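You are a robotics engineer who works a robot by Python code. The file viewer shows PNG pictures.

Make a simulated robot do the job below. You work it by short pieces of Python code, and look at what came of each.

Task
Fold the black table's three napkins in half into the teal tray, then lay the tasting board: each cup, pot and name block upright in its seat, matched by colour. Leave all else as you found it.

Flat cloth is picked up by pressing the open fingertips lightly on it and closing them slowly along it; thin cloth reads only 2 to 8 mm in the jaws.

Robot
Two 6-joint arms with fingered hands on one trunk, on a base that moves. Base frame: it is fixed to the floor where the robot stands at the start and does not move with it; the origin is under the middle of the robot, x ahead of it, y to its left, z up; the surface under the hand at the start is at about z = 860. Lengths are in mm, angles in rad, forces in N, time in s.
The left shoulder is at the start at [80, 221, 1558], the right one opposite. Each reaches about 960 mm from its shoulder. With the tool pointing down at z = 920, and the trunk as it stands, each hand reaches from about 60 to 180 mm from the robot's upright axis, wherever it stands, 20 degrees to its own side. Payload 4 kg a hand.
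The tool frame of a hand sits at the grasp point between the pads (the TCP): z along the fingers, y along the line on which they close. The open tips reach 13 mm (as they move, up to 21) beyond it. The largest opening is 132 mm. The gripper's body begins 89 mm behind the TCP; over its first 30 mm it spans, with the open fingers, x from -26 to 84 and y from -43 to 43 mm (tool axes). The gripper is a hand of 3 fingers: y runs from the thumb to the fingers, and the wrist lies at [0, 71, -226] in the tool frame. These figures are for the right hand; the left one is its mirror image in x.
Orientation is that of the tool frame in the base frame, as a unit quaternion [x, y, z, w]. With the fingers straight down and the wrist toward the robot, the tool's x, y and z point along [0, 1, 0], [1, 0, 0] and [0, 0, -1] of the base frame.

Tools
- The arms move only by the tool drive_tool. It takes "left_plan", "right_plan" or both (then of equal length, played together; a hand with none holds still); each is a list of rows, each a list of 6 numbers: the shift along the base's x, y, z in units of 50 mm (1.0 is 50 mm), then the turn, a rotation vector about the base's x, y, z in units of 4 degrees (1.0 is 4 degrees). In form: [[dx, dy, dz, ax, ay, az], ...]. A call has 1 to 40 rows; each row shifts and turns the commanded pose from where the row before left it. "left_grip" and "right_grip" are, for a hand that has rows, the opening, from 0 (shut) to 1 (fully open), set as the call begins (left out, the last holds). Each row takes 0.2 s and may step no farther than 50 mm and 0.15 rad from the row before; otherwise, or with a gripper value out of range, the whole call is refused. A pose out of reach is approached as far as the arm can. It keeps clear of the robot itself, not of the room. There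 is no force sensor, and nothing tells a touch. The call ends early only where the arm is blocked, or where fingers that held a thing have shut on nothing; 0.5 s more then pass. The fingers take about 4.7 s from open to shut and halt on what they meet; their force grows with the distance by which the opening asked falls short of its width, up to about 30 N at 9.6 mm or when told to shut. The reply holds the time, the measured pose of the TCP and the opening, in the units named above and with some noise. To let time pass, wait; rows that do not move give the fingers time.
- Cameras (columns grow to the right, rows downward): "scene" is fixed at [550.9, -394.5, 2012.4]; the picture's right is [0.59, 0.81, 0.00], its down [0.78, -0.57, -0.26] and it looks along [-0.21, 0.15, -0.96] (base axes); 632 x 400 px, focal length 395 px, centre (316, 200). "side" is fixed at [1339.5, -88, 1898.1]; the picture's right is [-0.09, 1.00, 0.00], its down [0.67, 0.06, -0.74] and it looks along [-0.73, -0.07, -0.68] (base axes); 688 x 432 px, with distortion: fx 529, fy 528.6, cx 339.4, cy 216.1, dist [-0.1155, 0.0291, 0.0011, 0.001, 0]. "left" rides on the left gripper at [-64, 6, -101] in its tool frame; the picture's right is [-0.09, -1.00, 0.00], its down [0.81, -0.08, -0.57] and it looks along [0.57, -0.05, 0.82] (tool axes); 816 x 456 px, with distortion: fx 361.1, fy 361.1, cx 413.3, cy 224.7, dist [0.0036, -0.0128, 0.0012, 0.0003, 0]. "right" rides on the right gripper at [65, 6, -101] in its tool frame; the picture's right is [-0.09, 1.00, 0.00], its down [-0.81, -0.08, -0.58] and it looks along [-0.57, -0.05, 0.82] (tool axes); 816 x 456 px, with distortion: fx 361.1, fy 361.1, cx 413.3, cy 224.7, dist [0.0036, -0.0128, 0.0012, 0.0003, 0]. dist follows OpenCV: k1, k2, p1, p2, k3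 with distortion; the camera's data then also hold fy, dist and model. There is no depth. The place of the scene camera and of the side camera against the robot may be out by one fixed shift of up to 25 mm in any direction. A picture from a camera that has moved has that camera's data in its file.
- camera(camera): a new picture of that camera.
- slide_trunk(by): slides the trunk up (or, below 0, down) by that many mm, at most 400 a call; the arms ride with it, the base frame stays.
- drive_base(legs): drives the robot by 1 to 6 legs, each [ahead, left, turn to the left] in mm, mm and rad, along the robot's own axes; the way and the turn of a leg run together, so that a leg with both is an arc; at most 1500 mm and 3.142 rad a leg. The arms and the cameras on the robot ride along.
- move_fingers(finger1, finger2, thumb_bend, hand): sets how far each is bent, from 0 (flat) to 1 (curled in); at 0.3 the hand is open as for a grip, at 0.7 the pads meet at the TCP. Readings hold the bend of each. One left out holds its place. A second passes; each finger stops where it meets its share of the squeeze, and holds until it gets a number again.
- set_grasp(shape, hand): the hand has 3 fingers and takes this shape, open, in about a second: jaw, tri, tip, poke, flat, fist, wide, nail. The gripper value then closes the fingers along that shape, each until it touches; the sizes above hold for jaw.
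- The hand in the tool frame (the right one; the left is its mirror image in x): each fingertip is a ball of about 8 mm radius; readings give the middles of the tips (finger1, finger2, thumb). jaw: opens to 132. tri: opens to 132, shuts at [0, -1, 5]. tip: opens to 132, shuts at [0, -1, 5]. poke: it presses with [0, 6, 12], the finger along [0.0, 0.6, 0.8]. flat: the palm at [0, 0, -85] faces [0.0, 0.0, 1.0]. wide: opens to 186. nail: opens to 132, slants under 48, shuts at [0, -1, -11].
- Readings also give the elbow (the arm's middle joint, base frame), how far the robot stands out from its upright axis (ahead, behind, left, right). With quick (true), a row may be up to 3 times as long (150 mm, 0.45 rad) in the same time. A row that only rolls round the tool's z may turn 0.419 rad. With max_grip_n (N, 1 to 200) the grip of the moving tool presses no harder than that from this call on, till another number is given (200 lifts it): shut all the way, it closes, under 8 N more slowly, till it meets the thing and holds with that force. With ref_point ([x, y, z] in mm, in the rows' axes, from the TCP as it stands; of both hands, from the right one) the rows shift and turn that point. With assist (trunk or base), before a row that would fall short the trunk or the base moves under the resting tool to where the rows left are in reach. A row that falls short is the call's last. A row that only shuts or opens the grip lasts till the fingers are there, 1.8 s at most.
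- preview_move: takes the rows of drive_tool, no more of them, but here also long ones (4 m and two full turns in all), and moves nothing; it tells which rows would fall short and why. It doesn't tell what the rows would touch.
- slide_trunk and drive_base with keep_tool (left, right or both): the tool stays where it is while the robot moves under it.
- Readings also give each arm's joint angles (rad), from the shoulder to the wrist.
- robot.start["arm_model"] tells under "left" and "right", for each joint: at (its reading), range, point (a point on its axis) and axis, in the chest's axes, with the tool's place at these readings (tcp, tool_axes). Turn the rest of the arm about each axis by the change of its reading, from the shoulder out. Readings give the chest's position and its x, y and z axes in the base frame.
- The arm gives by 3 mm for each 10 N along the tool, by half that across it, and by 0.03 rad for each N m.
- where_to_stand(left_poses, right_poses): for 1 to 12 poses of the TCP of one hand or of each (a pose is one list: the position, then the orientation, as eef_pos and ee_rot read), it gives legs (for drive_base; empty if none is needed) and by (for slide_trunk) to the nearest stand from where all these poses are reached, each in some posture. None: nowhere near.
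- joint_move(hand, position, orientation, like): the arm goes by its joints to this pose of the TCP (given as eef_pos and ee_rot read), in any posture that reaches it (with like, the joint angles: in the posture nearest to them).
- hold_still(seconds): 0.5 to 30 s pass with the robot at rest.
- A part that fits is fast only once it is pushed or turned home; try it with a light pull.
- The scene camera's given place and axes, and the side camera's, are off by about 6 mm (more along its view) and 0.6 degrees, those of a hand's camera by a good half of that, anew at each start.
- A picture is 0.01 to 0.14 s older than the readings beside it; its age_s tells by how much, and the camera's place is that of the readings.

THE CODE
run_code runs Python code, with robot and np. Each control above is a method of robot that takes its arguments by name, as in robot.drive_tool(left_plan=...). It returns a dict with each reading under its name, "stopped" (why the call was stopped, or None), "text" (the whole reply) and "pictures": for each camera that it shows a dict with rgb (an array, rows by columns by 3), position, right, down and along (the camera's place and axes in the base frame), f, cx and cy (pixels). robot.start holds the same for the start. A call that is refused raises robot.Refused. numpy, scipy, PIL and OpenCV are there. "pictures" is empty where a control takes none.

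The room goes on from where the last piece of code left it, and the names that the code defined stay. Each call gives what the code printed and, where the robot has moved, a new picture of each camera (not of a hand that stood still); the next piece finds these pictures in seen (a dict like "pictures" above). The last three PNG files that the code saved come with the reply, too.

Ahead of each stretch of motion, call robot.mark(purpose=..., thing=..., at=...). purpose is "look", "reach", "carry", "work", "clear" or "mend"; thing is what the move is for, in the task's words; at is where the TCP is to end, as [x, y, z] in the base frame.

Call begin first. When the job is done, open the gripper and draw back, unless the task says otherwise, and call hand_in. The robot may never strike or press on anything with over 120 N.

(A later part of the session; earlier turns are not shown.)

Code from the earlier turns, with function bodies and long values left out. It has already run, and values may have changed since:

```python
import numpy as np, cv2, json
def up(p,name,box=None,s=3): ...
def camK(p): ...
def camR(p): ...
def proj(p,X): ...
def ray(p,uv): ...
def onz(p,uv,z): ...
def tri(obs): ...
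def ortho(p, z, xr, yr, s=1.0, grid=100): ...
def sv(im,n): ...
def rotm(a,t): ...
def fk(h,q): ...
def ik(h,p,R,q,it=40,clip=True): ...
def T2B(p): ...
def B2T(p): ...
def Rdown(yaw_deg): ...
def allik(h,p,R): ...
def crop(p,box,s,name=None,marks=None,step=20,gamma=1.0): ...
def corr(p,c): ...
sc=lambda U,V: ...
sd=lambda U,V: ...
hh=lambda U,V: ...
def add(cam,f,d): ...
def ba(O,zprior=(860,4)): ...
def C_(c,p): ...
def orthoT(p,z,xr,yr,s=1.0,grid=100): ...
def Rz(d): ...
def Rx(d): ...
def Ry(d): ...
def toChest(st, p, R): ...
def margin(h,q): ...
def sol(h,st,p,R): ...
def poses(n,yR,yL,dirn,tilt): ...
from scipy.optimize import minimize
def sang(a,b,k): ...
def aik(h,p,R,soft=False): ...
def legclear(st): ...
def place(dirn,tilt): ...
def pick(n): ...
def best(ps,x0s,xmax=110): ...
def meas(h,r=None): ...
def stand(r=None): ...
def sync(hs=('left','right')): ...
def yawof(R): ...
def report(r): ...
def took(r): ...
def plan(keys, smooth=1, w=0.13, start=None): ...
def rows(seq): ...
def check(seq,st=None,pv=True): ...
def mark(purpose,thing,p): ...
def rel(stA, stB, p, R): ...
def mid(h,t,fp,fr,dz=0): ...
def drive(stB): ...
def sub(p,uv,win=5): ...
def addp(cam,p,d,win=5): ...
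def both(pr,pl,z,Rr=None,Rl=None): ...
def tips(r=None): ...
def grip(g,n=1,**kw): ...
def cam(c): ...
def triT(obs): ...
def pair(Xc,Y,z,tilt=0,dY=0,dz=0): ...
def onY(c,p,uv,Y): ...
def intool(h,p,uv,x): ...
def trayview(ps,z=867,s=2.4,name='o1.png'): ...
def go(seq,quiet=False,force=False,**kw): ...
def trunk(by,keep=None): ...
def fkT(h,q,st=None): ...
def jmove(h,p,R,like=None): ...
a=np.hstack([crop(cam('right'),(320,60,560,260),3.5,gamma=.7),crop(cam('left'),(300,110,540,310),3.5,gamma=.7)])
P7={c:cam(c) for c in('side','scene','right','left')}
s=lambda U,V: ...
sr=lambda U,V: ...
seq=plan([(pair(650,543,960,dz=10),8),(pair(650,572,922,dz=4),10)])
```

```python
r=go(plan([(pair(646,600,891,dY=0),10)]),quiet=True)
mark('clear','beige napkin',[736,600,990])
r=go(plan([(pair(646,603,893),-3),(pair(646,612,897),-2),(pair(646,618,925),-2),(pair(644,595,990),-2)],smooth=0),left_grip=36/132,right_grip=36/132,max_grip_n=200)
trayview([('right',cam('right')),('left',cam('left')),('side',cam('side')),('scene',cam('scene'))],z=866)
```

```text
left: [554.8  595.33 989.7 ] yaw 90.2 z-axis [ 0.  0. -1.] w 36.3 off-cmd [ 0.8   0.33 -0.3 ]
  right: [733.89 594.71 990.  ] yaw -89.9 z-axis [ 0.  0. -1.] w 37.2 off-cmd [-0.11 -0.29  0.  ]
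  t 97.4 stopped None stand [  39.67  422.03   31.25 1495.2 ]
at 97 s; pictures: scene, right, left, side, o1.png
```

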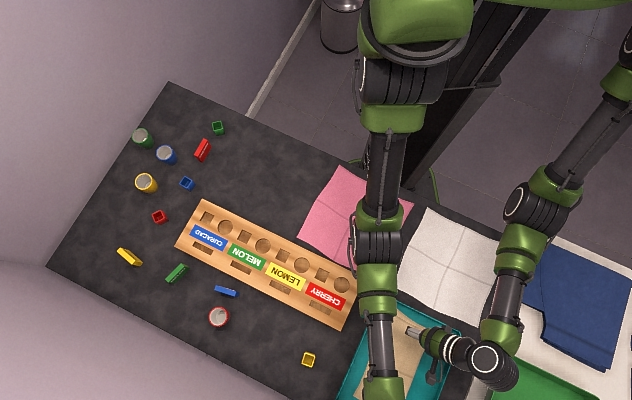

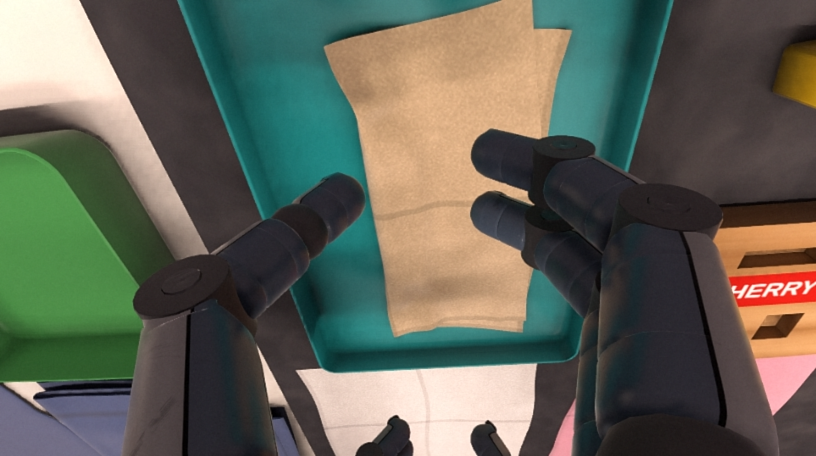

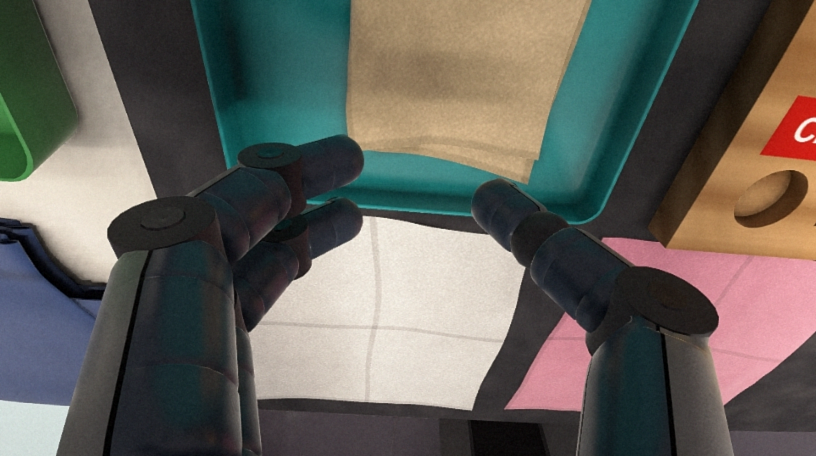

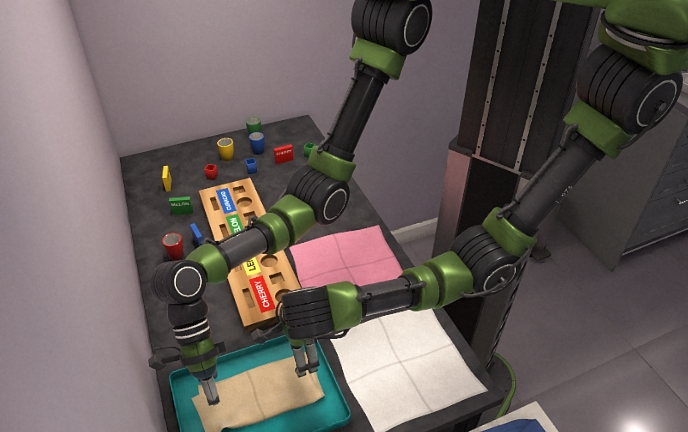

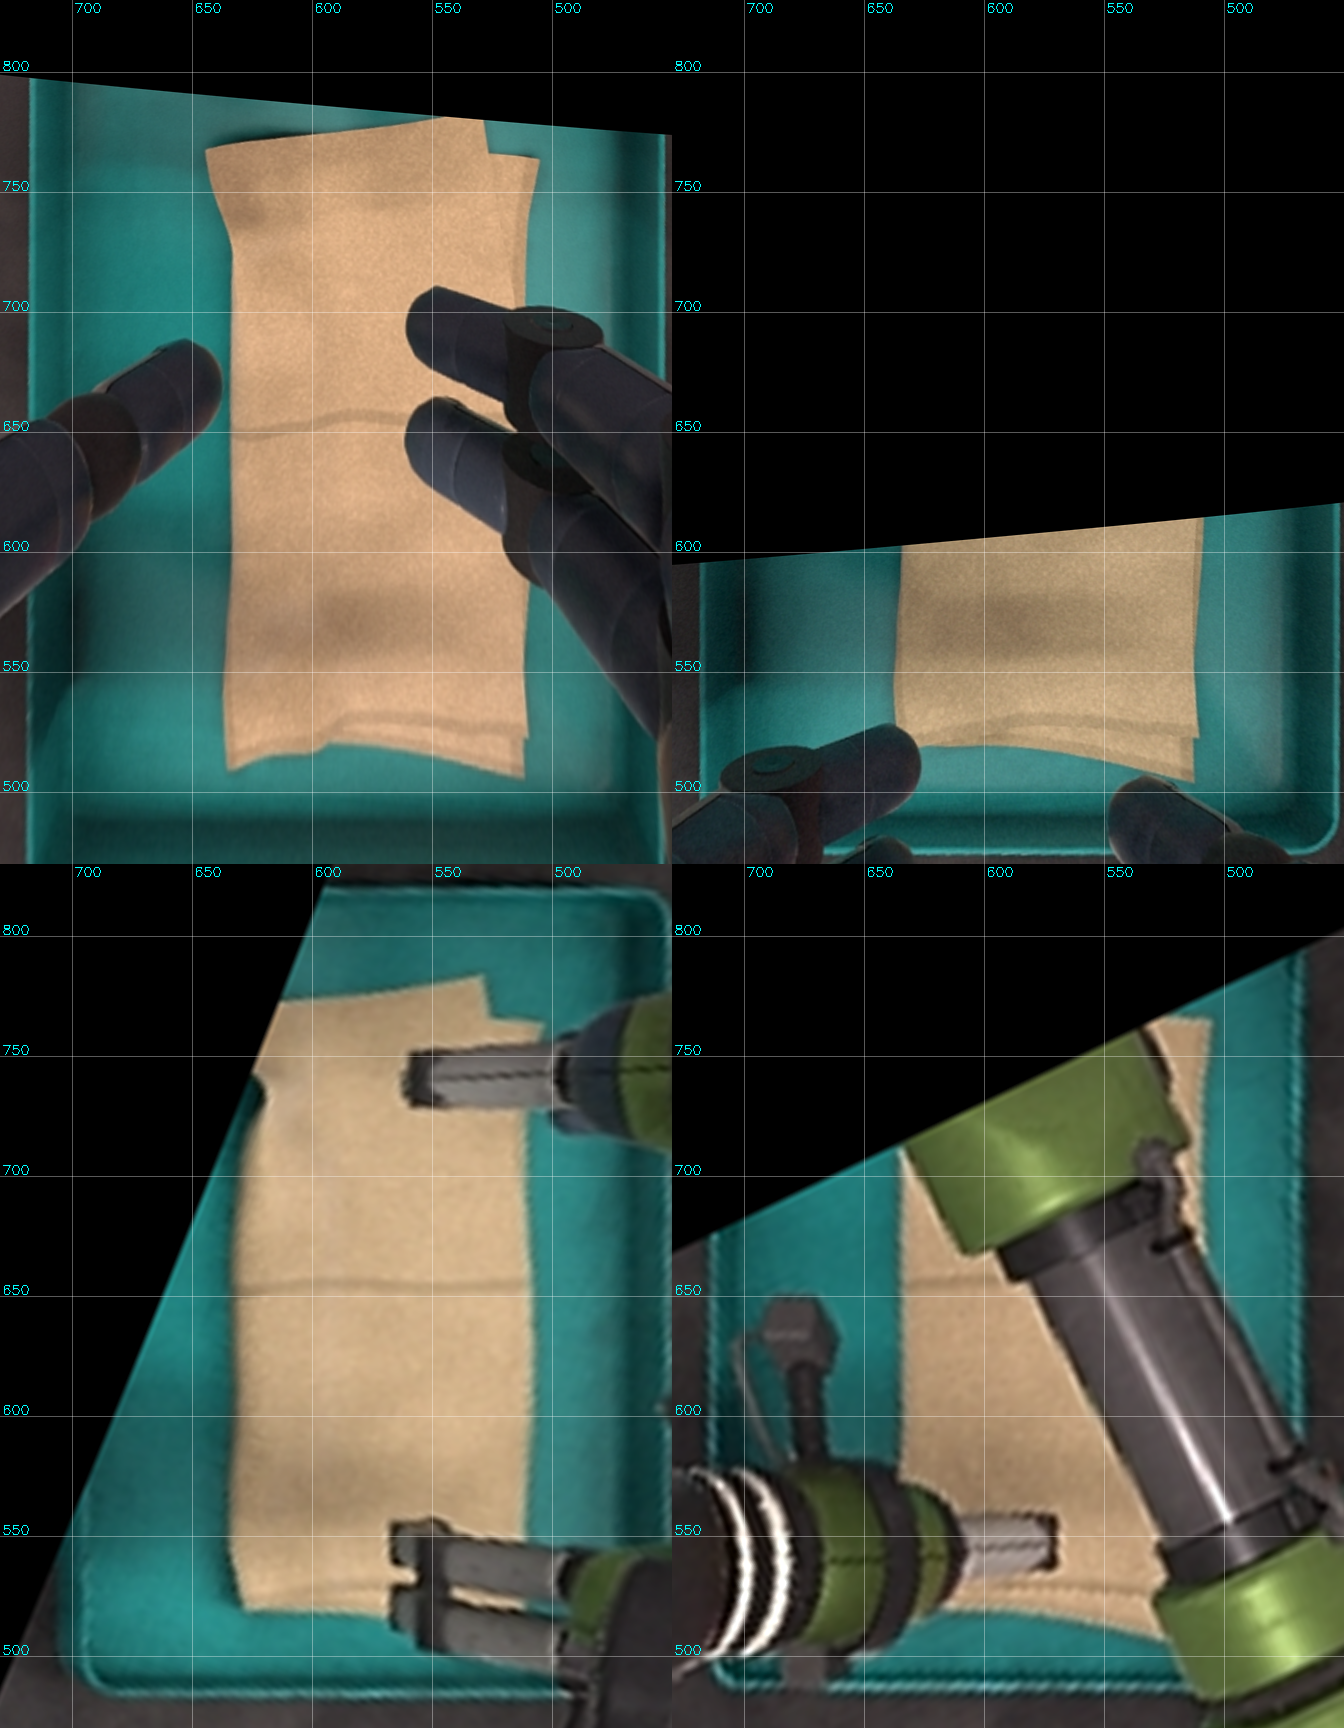

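```python
def pairR(c,ang,z,half=97,tr=0,tl=0,dz=0):
    d=Rz(ang)@[half,0,0]
    return {'right':([c[0]+d[0],c[1]+d[1],z+dz/2],Rdown(-90+ang)@Rx(tr)),'left':([c[0]-d[0],c[1]-d[1],z-dz/2],Rdown(90+ang)@Rx(tl))}
cP=(326,314.5);aP=-3.6
seq=plan([(pairR((480,440),-2,985,94),48),(pairR(cP,aP,925,97,.8,1),45)]);check(seq)
for z in(873,950,1010):
    k=pairR(cP,aP,z);print(z,[sol(h,stand(),*k[h]) for h in k])
    k=pairR((326,619),0,z);print(' w',z,[sol(h,stand(),*k[h]) for h in k])
seq2=plan([(pairR((480,440),-2,985,94),48),(pairR(cP,aP,925,97,.8,1),45),(pairR(cP,aP,873),45),(pairR((335,325),aP,960),45),(pairR((380,360),aP,1025),45)],smooth=0);check(seq2)
```

```text
left 12 rows; q min [-1.37 -0.08  1.26  0.52 -1.74  1.68] max [-0.52  0.51  1.87  0.71 -1.27  2.3 ] maxstep 0.13
  right 12 rows; q min [ 0.09 -0.5   1.22  0.62 -1.75  1.54] max [ 0.75  0.53  2.19  0.72 -1.43  2.08] maxstep 0.17
left hand would fall short: row 12 (row 12: the arm would meet the other arm; short by 7.0 mm and 0.0 rad; another posture of the arm reaches the last pose; with assist the robot looks for a place from which the rows are in reach)
right hand would fall short: row 10, 11 (row 10: the arm would meet the robot's body; short by 4.0 mm and 0.0 rad; no clear posture reaches the last pose from here; it does with the base 100.0 mm ahead and 0.0 to the left; it does with the tool turned by [0.105, -0.244, 0.0] rad about the base axes; with assist the robot looks for a place from which the rows are in reach)
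left fingertips at the last pose, as now bent (base frame): [[420.0, -54.0, 919.0], [410.0, -32.0, 919.0], [366.0, -65.0, 921.0]]
right fingertips at the last pose, as now bent (base frame): [[451.0, -252.0, 919.0], [441.0, -230.0, 919.0], [495.0, -219.0, 921.0]]
873 [array([ 0.73, -0.49,  2.03,  0.69, -1.63,  1.45]), array([-1.37, -0.07,  1.7 ,  0.53, -1.15,  2.23])]
 w 873 [array([-0.39, -0.12,  1.74,  0.45, -1.07,  2.41]), array([-0.39, -0.39,  1.96,  0.69, -1.68,  1.46])]
950 [array([ 0.74, -0.5 ,  2.26,  0.71, -1.8 ,  1.6 ]), array([-1.38, -0.06,  1.91,  0.49, -1.35,  2.35])]
 w 950 [array([-0.39, -0.11,  1.96,  0.41, -1.28,  2.51]), array([-0.39, -0.38,  2.19,  0.72, -1.85,  1.61])]
1010 [array([ 0.74, -0.46,  2.42,  0.75, -1.94,  1.73]), array([-1.38, -0.02,  2.05,  0.48, -1.5 ,  2.44])]
 w 1010 [array([-0.39, -0.07,  2.09,  0.39, -1.44,  2.58]), array([-0.39, -0.34,  2.34,  0.77, -1.99,  1.74])]
  left 16 rows; q min [-1.37 -0.08  1.26  0.51 -1.74  1.68] max [-0.52  0.51  2.05  0.71 -1.15  2.33] maxstep 0.15
  right 16 rows; q min [ 0.09 -0.5   1.22  0.62 -1.88  1.45] max [ 0.75  0.53  2.35  0.74 -1.43  2.08] maxstep 0.2
left hand would fall short: row 10, 14, 15, 16 (row 10: the arm would meet the other arm; short by 12.0 mm and 0.0 rad; another posture of the arm reaches the last pose; with assist the robot looks for a place from which the rows are in reach)
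right hand would fall short: row 9, 10, 14 (row 9: the arm would meet the robot's body; short by 4.0 mm and 0.0 rad; another posture of the arm reaches the last pose; with assist the robot looks for a place from which the rows are in reach)
left fingertips at the last pose, as now bent (base frame): [[485.0, -81.0, 1020.0], [476.0, -59.0, 1020.0], [432.0, -91.0, 1021.0]]
right fingertips at the last pose, as now bent (base frame): [[517.0, -278.0, 1020.0], [507.0, -256.0, 1020.0], [560.0, -246.0, 1021.0]]
at 97 s; pictures: scene, side
```

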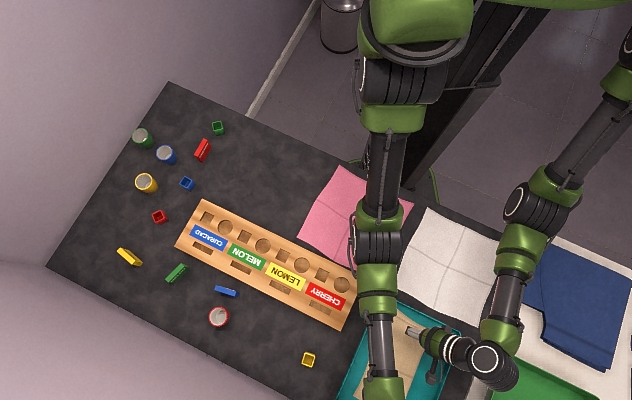

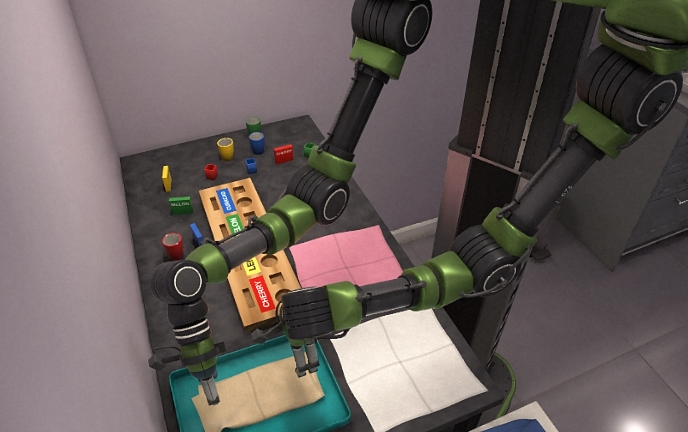

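```python
def segd(a,b,c,d):
    t=np.linspace(0,1,12)[:,None];A=a+(b-a)*t;B=c+(d-c)*t;return np.linalg.norm(A[:,None]-B[None],axis=2).min()
def body(h,st,p,R):
    q=sol(h,st,p,R);_,_,pts=fkT(h,q,st);sx=1 if h=='right' else -1
    return q,dict(up=(pts[1],pts[2]),fore=(pts[2],pts[4]),hand=(pts[4],np.array(p)+R@[0,0,-110]),cam=(np.array(p)+R@[sx*65,6,-101],)*2)
def colclear(st,e):
    r=Rz(-st[2])@(e-[st[0],st[1],0]);d=np.maximum(np.maximum(np.array([-260,-91])-r[:2],r[:2]-np.array([-90,91])),0);return np.linalg.norm(d)
def selfc(st,k):
    qr,br=body('right',st,*k['right']);ql,bl=body('left',st,*k['left'])
    aa=min(segd(*br[i],*bl[j])+(35 if i=='cam' else 0)+(35 if j=='cam' else 0) for i in br for j in bl)
    return min(margin('right',qr),margin('left',ql)),min(colclear(st,br['fore'][0]),colclear(st,bl['fore'][0])),aa
print('now',[np.round(selfc(stand(),pairR(cP,aP,z)),2) for z in(873,925,1010)],np.round(selfc(stand(),pairR((326,619),0,873)),2))
print('beige',np.round(selfc(np.array([0,70,31.3,1558]),pairR((330,10),0,1030,92)),2))
def score(st,ks):
    v=np.array([selfc(st,k) for k in ks]).min(0);return min(v[0],(v[1]-85)/150,(v[2]-150)/150,(legclear(st)-60)/150),v
for nm,lay in(('+1',[pairR((645,615),0,890),pairR((645,500),0,1030)]),('-1',[pairR((645,535),0,890),pairR((645,650),0,1000)])):
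  for nm2,pk in(('p',[pairR(cP,aP,873),pairR((335,330),aP,1005)]),('pw',[pairR(cP,aP,873),pairR((335,330),aP,1005),pairR((326,619),0,873),pairR((345,619),0,1000)])):
    ks=lay+pk
    f=lambda x:-score(x*[100,100,10,100],ks)[0]
    rr=min((minimize(f,x0,method='Nelder-Mead',options=dict(maxfev=200,initial_simplex=x0+np.vstack([np.zeros(4),np.eye(4)*.4]))) for x0 in(np.array([.3,3.6,3,14.8]),np.array([.3,4.2,1.8,14.8]))),key=lambda r:r.fun)
    st=rr.x*[100,100,10,100];print(nm,nm2,st,score(st,ks),legclear(st))
```

```text
now [array([  0.38,  73.74, 115.36]), array([ 0.26, 70.54, 99.33]), array([ 0.07, 82.9 , 68.6 ])] [  0.33 185.54 164.45]
beige [  0.26 116.91 113.92]
+1 p [  81.3   300.21   35.5  1490.18] (np.float64(0.09635129374899008), array([  0.1 , 100.61, 164.45])) 125.60678897485559
+1 pw [ 181.14  343.79   31.76 1619.28] (np.float64(0.022603849407968557), array([  0.02,  88.51, 164.45])) 63.41954147960712
-1 p [  50.  320.   32. 1500.] (np.float64(0.09635129374899008), array([  0.1 , 100.04, 164.45])) 122.17527716249309
-1 pw [ 103.5   341.85   31.34 1599.56] (np.float64(0.04496296557267998), array([  0.04,  91.76, 164.45])) 66.74654201355594
at 97 s; pictures: none, as the robot has not moved
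```

```python
cW=(328,620)
mark('reach','white napkin',[425,620,873])
seq=plan([(pairR((470,610),0,975,94),48),(pairR((345,620),0,935,97,.8,1),45),(pairR(cW,0,900,97,.8,1),25)]);check(seq)
r=go(seq,left_grip=42/132,right_grip=42/132);tips()
pr_,pl_=cam('right'),cam('left')
sv(np.hstack([orthoT(C_('right',pr_),860.5,(170,490),(470,770),2.8,50),orthoT(C_('left',pl_),860.5,(170,490),(470,770),2.8,50)]),'o1.png')
```

```text
left 11 rows; q min [-0.52 -0.38  1.26  0.71 -1.87  1.49] max [-0.37  0.51  2.08  0.74 -1.73  1.75] maxstep 0.17
  right 11 rows; q min [-0.38 -0.12  1.22  0.45 -1.46  2.04] max [ 0.09  0.53  1.87  0.62 -1.13  2.43] maxstep 0.14
every row is in reach
left fingertips at the last pose, as now bent (base frame): [[685.0, 86.0, 894.0], [674.0, 107.0, 894.0], [633.0, 71.0, 896.0]]
right fingertips at the last pose, as now bent (base frame): [[729.0, -110.0, 894.0], [718.0, -88.0, 894.0], [770.0, -74.0, 896.0]]
  left: [232.07 620.72 899.9 ] yaw 90.2 z-axis [ 0.   -0.02 -1.  ] w 41.7 off-cmd [ 1.07  0.72 -0.1 ]
  right: [424.85 619.89 900.2 ] yaw -89.9 z-axis [ 0.    0.01 -1.  ] w 42.6 off-cmd [-0.15 -0.11  0.2 ]
  t 100.7 stopped None stand [  39.67  422.03   31.25 1495.3 ]
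   left tips tool [[-12.2, 28.9, 5.8], [11.8, 29.6, 4.5], [0.0, -29.5, 4.0]] table [[244.2, 649.5, 893.6], [220.2, 650.2, 894.8], [232.2, 591.1, 896.5]]
   right tips tool [[12.5, 29.4, 5.0], [-11.3, 29.2, 5.3], [0.5, -29.9, 3.6]] table [[437.4, 590.6, 894.8], [413.6, 590.8, 894.5], [425.3, 649.8, 897.0]]
at 101 s; pictures: scene, right, left, side, o1.png
```

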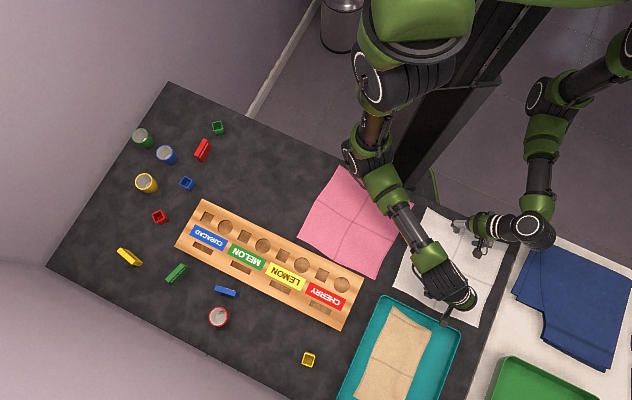

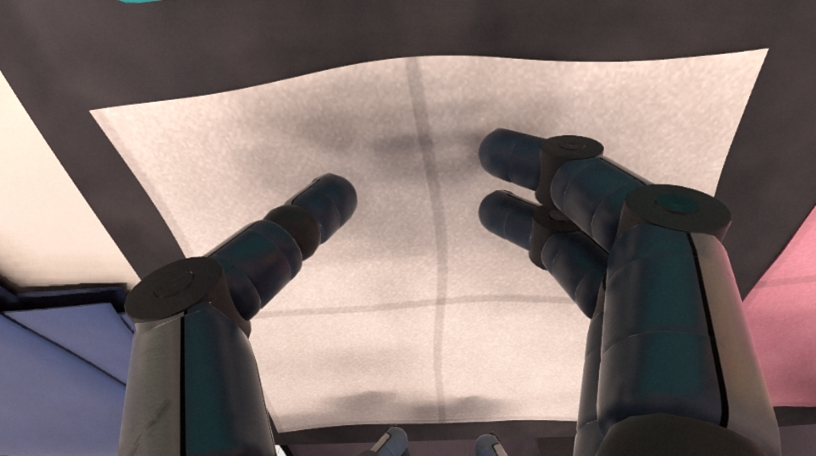

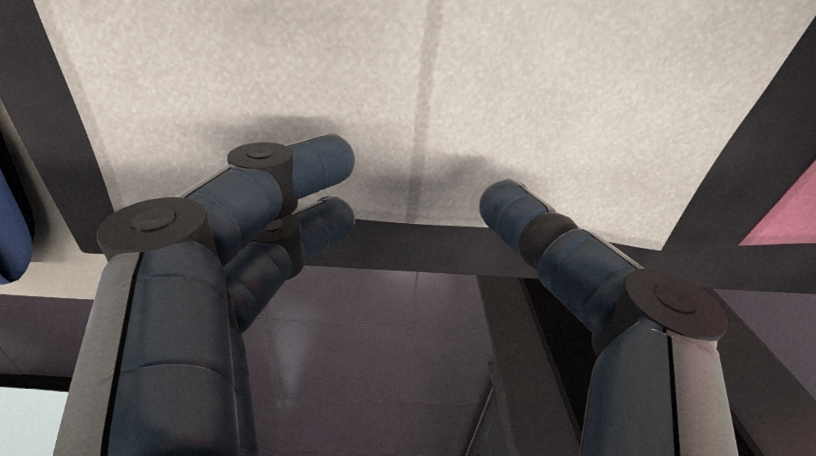

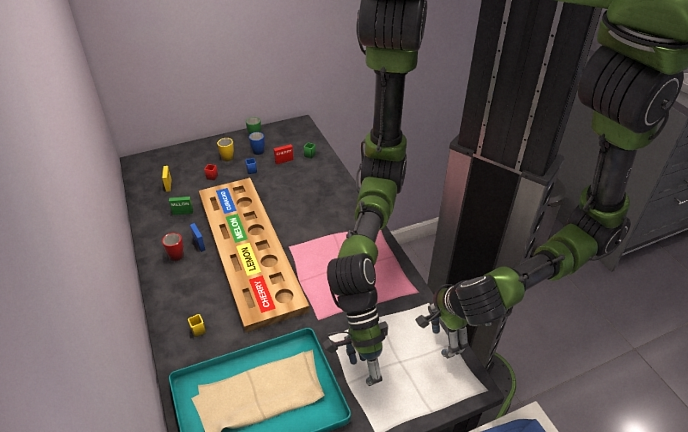

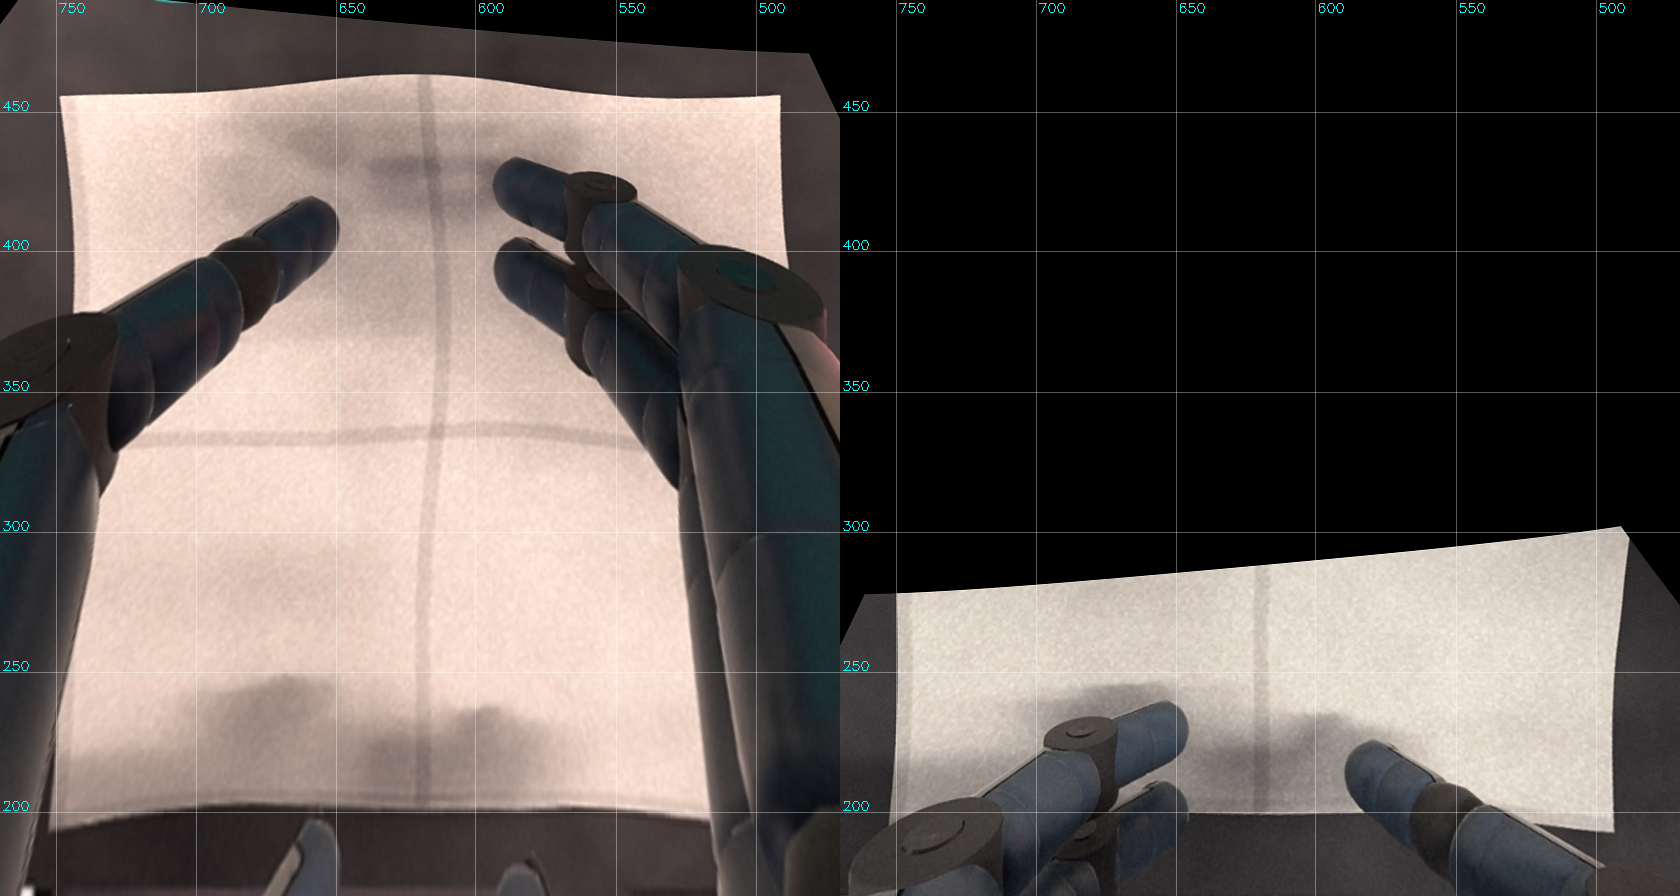

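```python
cW=(328,620.8);aW=-0.7
mark('work','white napkin',[425,620,873])
r=go(plan([(pairR(cW,aW,880,97,.15,.15),-2),(pairR(cW,aW,872.8,97,.15,.15),-2)],smooth=0));tips()
print([meas(h)[1][1,2]*57.3 for h in('left','right')])
r=grip({'left':0,'right':0},n=4,max_grip_n=16);tips()
a=np.hstack([crop(cam('right'),(320,60,560,260),3.5,gamma=1.3),crop(cam('left'),(300,110,540,310),3.5,gamma=1.3)]);sv(a,'a.png')
```

```text
left: [232.2  622.24 874.9 ] yaw 89.3 z-axis [ 0. -0. -1.] w 42.6 off-cmd [1.19 0.25 2.1 ]
  right: [425.28 619.21 874.6 ] yaw -90.3 z-axis [ 0.  0. -1.] w 43.2 off-cmd [ 0.29 -0.41  1.8 ]
  t 102.1 stopped None stand [  39.67  422.03   31.25 1495.6 ]
   left tips tool [[-12.2, 28.9, 5.8], [12.1, 30.1, 4.9], [0.0, -29.5, 4.0]] table [[244.8, 651.0, 869.1], [220.5, 652.5, 869.9], [231.8, 592.7, 871.0]]
   right tips tool [[12.5, 29.4, 5.0], [-11.3, 29.2, 5.3], [0.5, -29.9, 3.6]] table [[437.6, 589.8, 869.5], [413.8, 590.1, 869.2], [426.0, 649.1, 871.1]]
[np.float64(-0.13846148487677135), np.float64(0.21607520400483665)]
  left: [231.98 622.46 875.7 ] yaw 89.3 z-axis [ 0.01 -0.01 -1.  ] w 4.8 off-cmd [0.97 0.48 2.9 ]
  right: [424.93 619.62 873.8 ] yaw -90.5 z-axis [ 0.  0. -1.] w 8.1 off-cmd [-0.06  0.    1.  ]
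  t 104.9 stopped stopped in row 1 (left hand): the held thing left the tool; the commanded pose is now the measured one stand [  39.67  422.03   31.25 1495.4 ]
['stopped in row 1 (left hand): the held thing left the tool; the commanded pose is now the measured one']
Traceback (most recent call last):
  File "code58", line 6, in <module>
    r=grip({'left':0,'right':0},n=4,max_grip_n=16);tips()
  File "code18", line 7, in grip
    return go(s,**{h+'_grip':float(v)/132 for h,v in g.items()},**kw)
  File "code41", line 12, in go
    print([l for l in r['text'].split('\n') if 'row' in l or 'stop' in l]);sync(list(seq));raise Exception('call ended early')
                                                                                           ^^^^^^^^^^^^^^^^^^^^^^^^^^^^^^^^^^^
Exception: call ended early
at 105 s; pictures: scene, right, left, side
```

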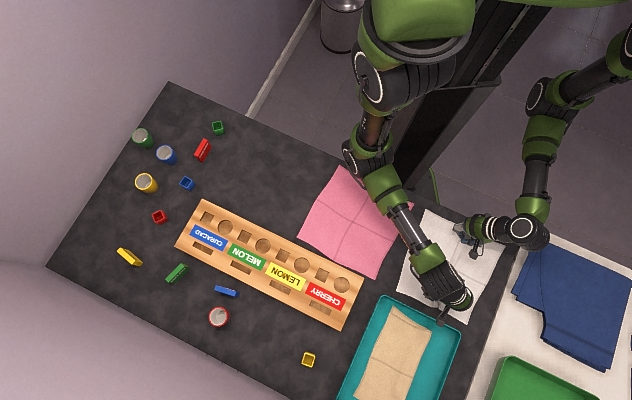

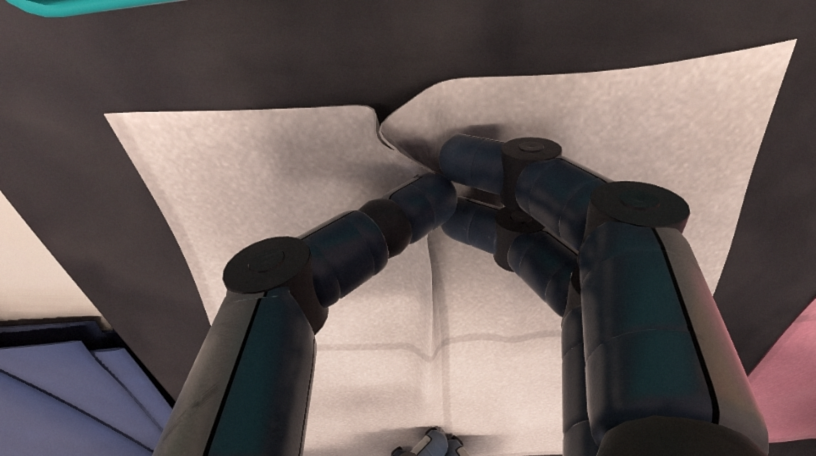

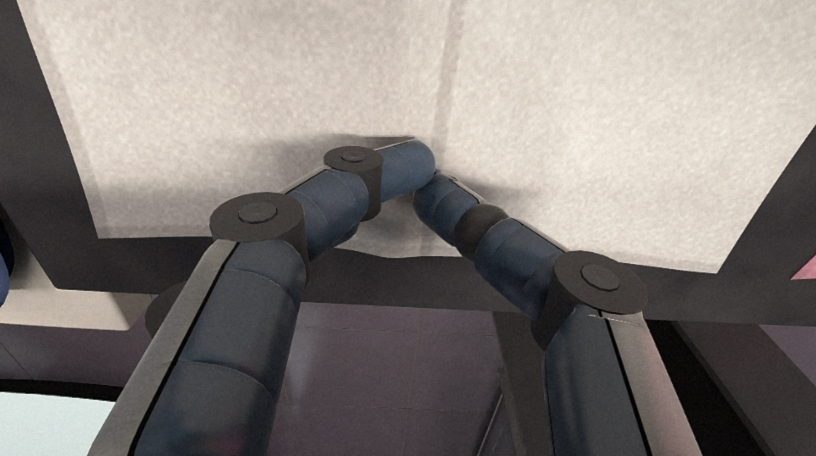

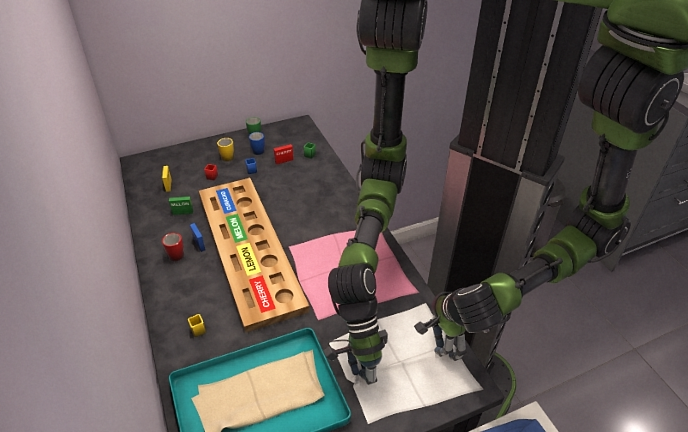

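```python
tips()
pr_,pl_=seen['right'],seen['left']
a=np.hstack([crop(pr_,(320,60,560,260),3.5,gamma=1.3),crop(pl_,(300,90,540,290),3.5,gamma=1.3)]);sv(a,'a.png')
sv(np.hstack([orthoT(C_('right',pr_),860.5,(170,490),(470,770),2.8,50),orthoT(C_('left',pl_),860.5,(170,490),(470,770),2.8,50)]),'o1.png')
```

```text
left tips tool [[-12.0, 2.8, 5.7], [12.2, 27.0, 5.0], [0.4, -8.2, 4.1]] table [[244.0, 625.1, 870.1], [220.2, 649.6, 870.5], [231.5, 614.2, 871.6]]
   right tips tool [[12.8, 16.6, 3.0], [-11.9, 14.9, 2.4], [-0.1, 4.3, -1.0]] table [[437.6, 602.9, 870.8], [412.9, 604.8, 871.3], [424.8, 615.3, 874.8]]
at 105 s; pictures: a.png, o1.png
```

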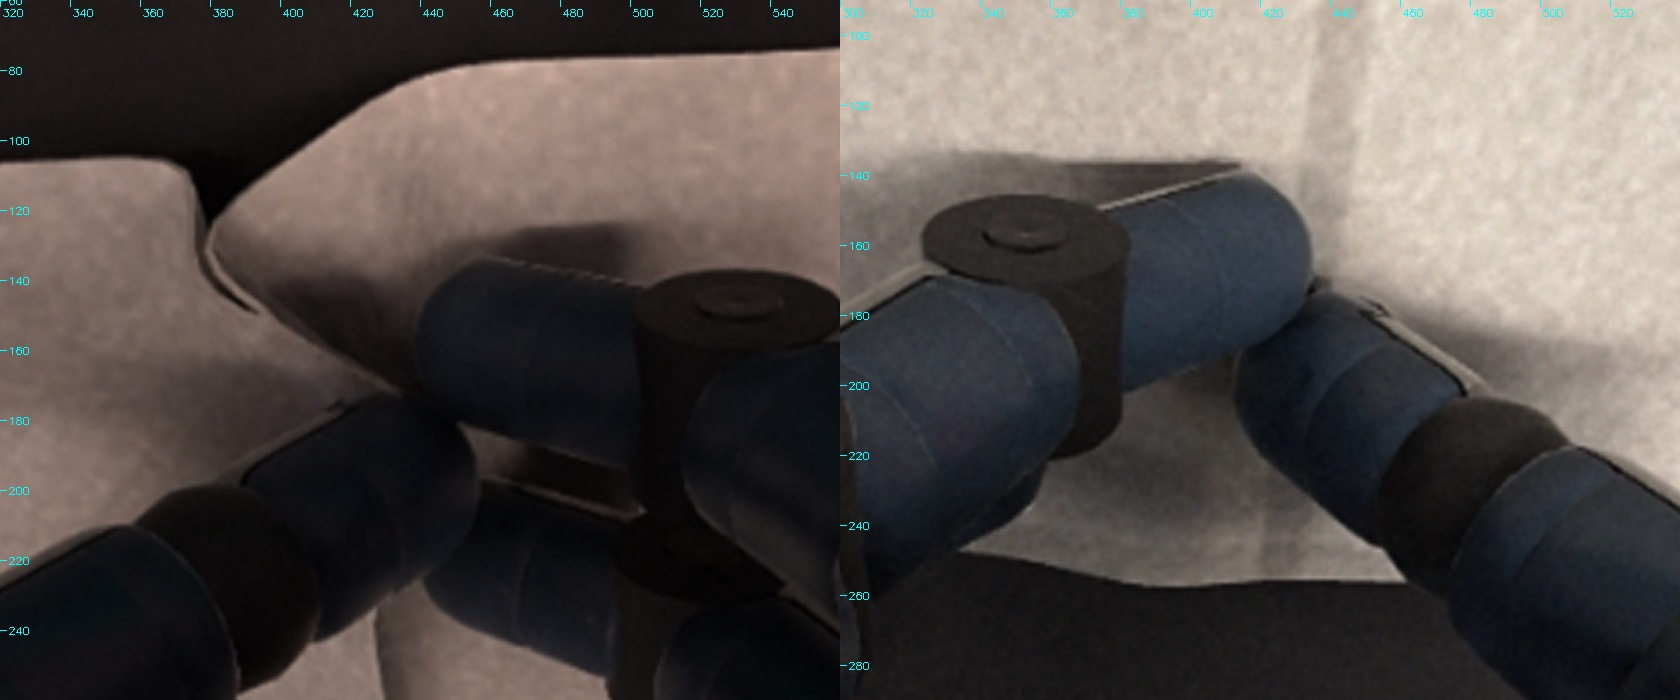

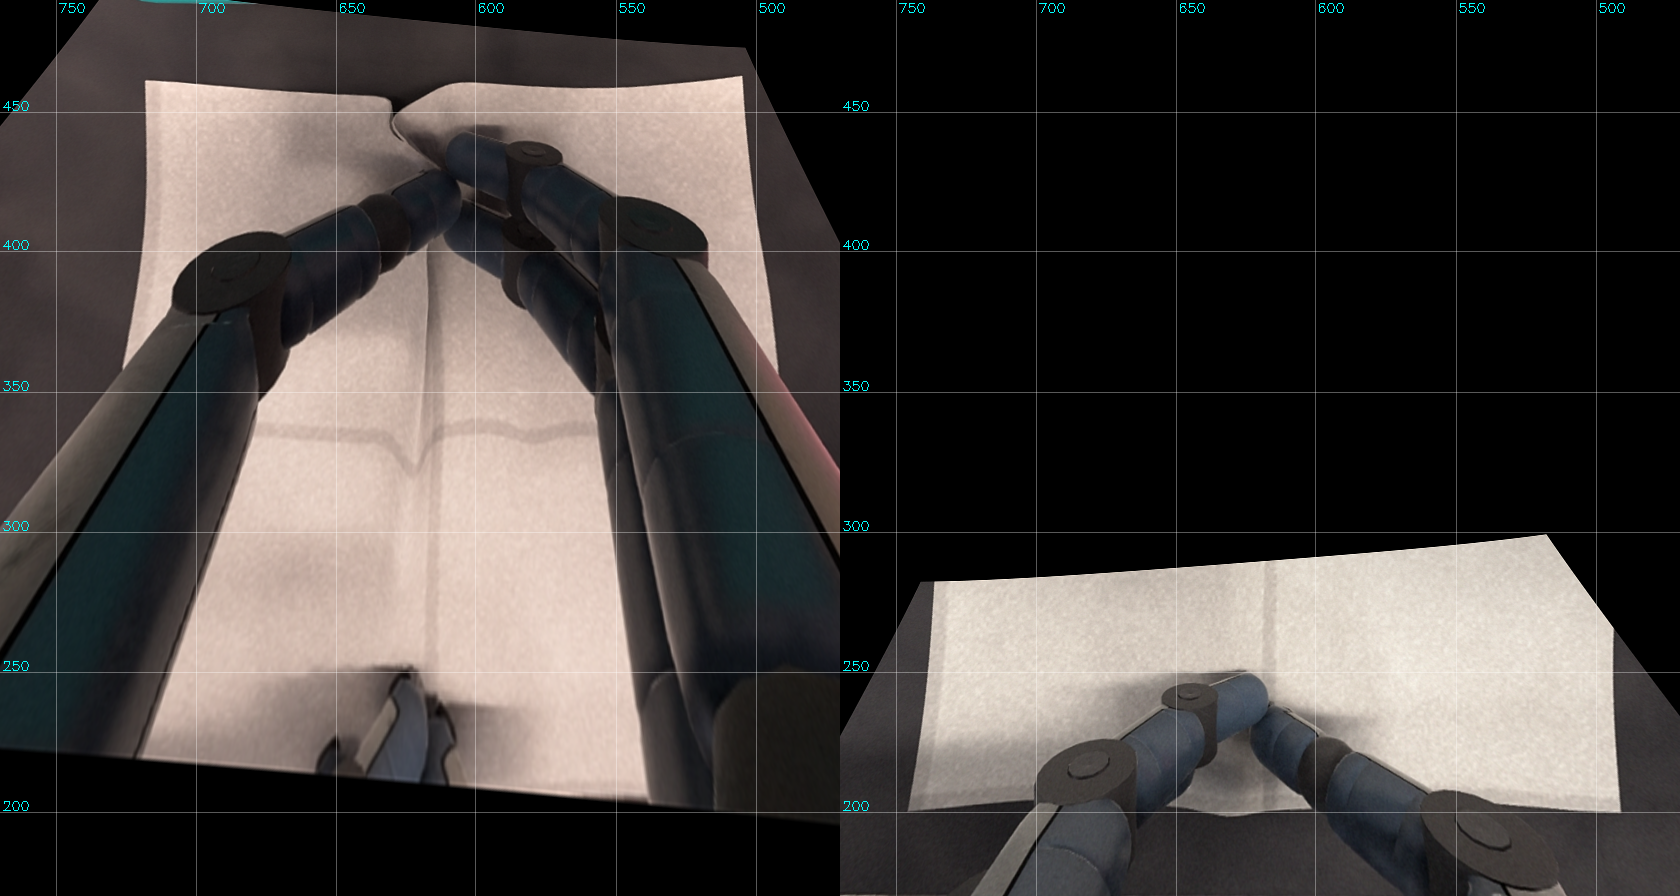

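```python
mark('mend','white napkin',[232,620,873])
RL=Rdown(89.5)@Rx(-0.35)
r=go(plan([({'left':([231.5,621,884],RL)},-1),({'left':([231.5,620,884],RL)},-7)],smooth=0),left_grip=54/132,max_grip_n=16);tips();print(meas('left')[1][:,2]*57.3)
r=go(plan([({'left':([231.5,620,873],RL)},-3)],smooth=0));tips();print(meas('left')[1][:,2]*57.3)
```

```text
left: [231.42 619.26 882.7 ] yaw 89.3 z-axis [-0.  0. -1.] w 54.3 off-cmd [-0.08 -0.74 -1.3 ]
  right: [425.11 619.53 874.6 ] yaw -90.5 z-axis [ 0.  0. -1.] w 3.9 off-cmd [ 0.18 -0.09  0.8 ]
  t 106.8 stopped None stand [  39.67  422.03   31.25 1495.4 ]
   left tips tool [[-12.6, 35.3, 5.0], [11.8, 34.1, 4.3], [-0.2, -35.9, 3.7]] table [[244.5, 654.4, 877.8], [220.0, 653.5, 878.5], [231.1, 583.4, 878.9]]
   right tips tool [[12.1, 14.6, 4.1], [-11.8, 13.4, 4.0], [0.2, 4.4, 0.3]] table [[437.1, 604.8, 870.5], [413.2, 606.2, 870.5], [425.3, 615.1, 874.3]]
[ -0.12   0.2  -57.3 ]
  left: [231.37 619.17 874.6 ] yaw 89.3 z-axis [-0.  0. -1.] w 54.9 off-cmd [-0.13 -0.83  1.6 ]
  right: [424.98 619.48 874.6 ] yaw -90.5 z-axis [ 0.01  0.01 -1.  ] w 3.9 off-cmd [ 0.04 -0.14  0.8 ]
  t 108.0 stopped None stand [  39.67  422.03   31.25 1495.5 ]
   left tips tool [[-11.5, 36.3, 5.5], [11.8, 34.1, 4.3], [-0.2, -35.9, 3.7]] table [[243.3, 655.3, 869.2], [220.0, 653.4, 870.4], [231.1, 583.3, 870.8]]
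   right tips tool [[12.1, 14.6, 4.1], [-11.8, 13.4, 4.0], [0.2, 4.4, 0.3]] table [[437.0, 604.8, 870.5], [413.1, 606.2, 870.5], [425.1, 615.1, 874.3]]
[ -0.12   0.2  -57.3 ]
at 108 s; pictures: scene, right, left, side
```

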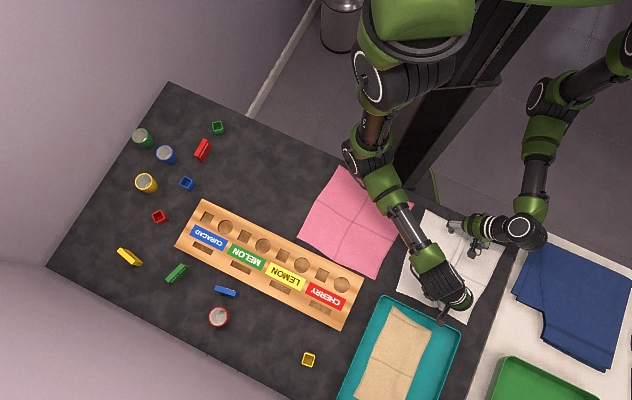

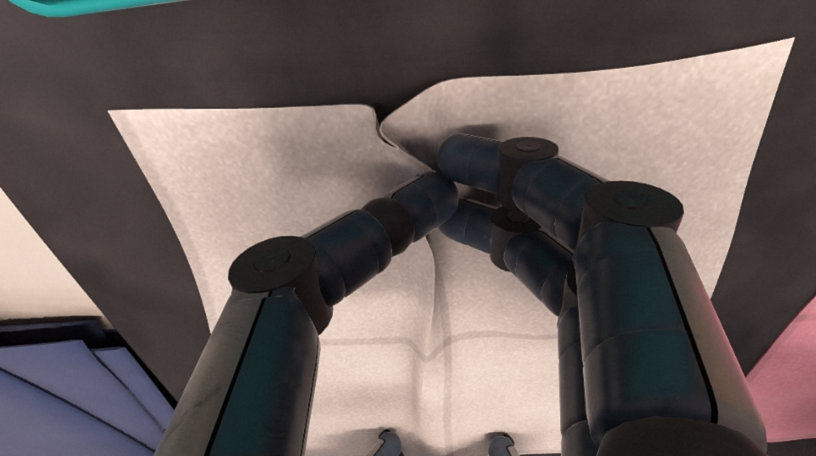

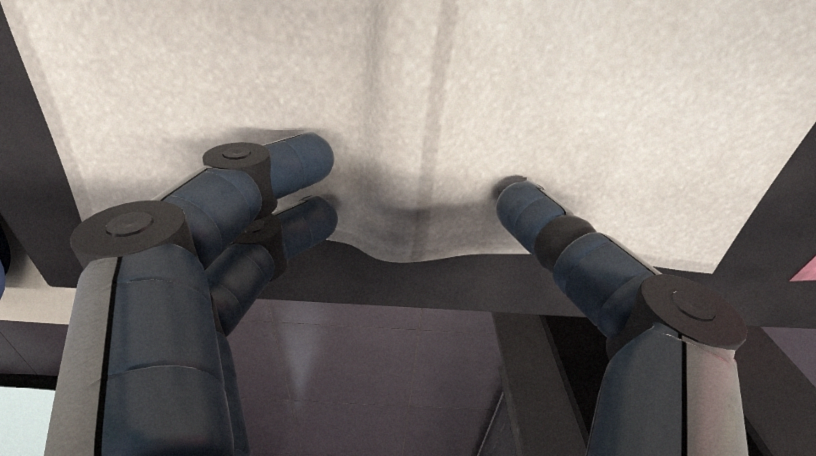

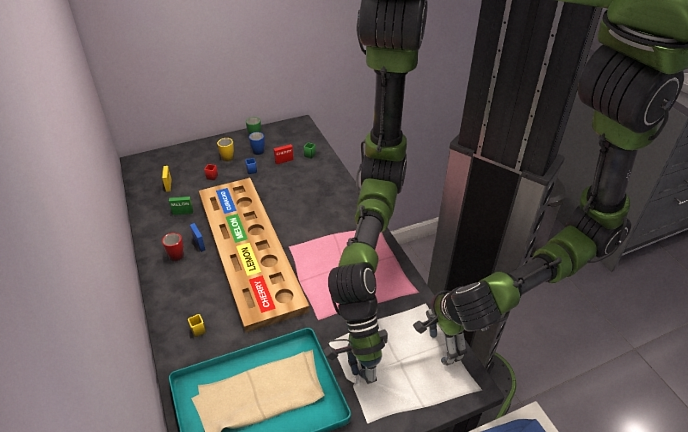

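```python
RL=Rdown(89.5)@Rx(-0.65)
r=go(plan([({'left':([231.5,620,873.6],RL)},-1),({'left':([231.5,620,873.6],RL)},-11)],smooth=0),left_grip=0,max_grip_n=16);tips()
pr_,pl_=cam('right'),cam('left')
sv(np.hstack([orthoT(C_('right',pr_),860.5,(170,490),(470,770),2.8,50),orthoT(C_('left',pl_),860.5,(170,490),(470,770),2.8,50)]),'o1.png')
```

```text
left: [231.92 619.78 872.7 ] yaw 89.3 z-axis [-0.01  0.01 -1.  ] w 11.1 off-cmd [ 0.42 -0.22 -0.9 ]
  right: [424.97 619.26 874.5 ] yaw -90.5 z-axis [ 0.  0. -1.] w 3.6 off-cmd [ 0.04 -0.36  0.7 ]
  t 111.0 stopped None stand [  39.67  422.03   31.25 1495.4 ]
   left tips tool [[-11.7, 2.1, 3.0], [11.9, 2.1, 2.6], [-0.4, -9.2, -0.6]] table [[243.6, 621.8, 869.7], [220.0, 622.1, 870.2], [232.2, 610.6, 873.2]]
   right tips tool [[12.1, 14.6, 4.1], [-12.5, 12.8, 2.7], [0.2, 4.4, 0.3]] table [[437.0, 604.6, 870.4], [412.4, 606.6, 871.7], [425.1, 614.9, 874.2]]
at 111 s; pictures: scene, left, side, o1.png
```

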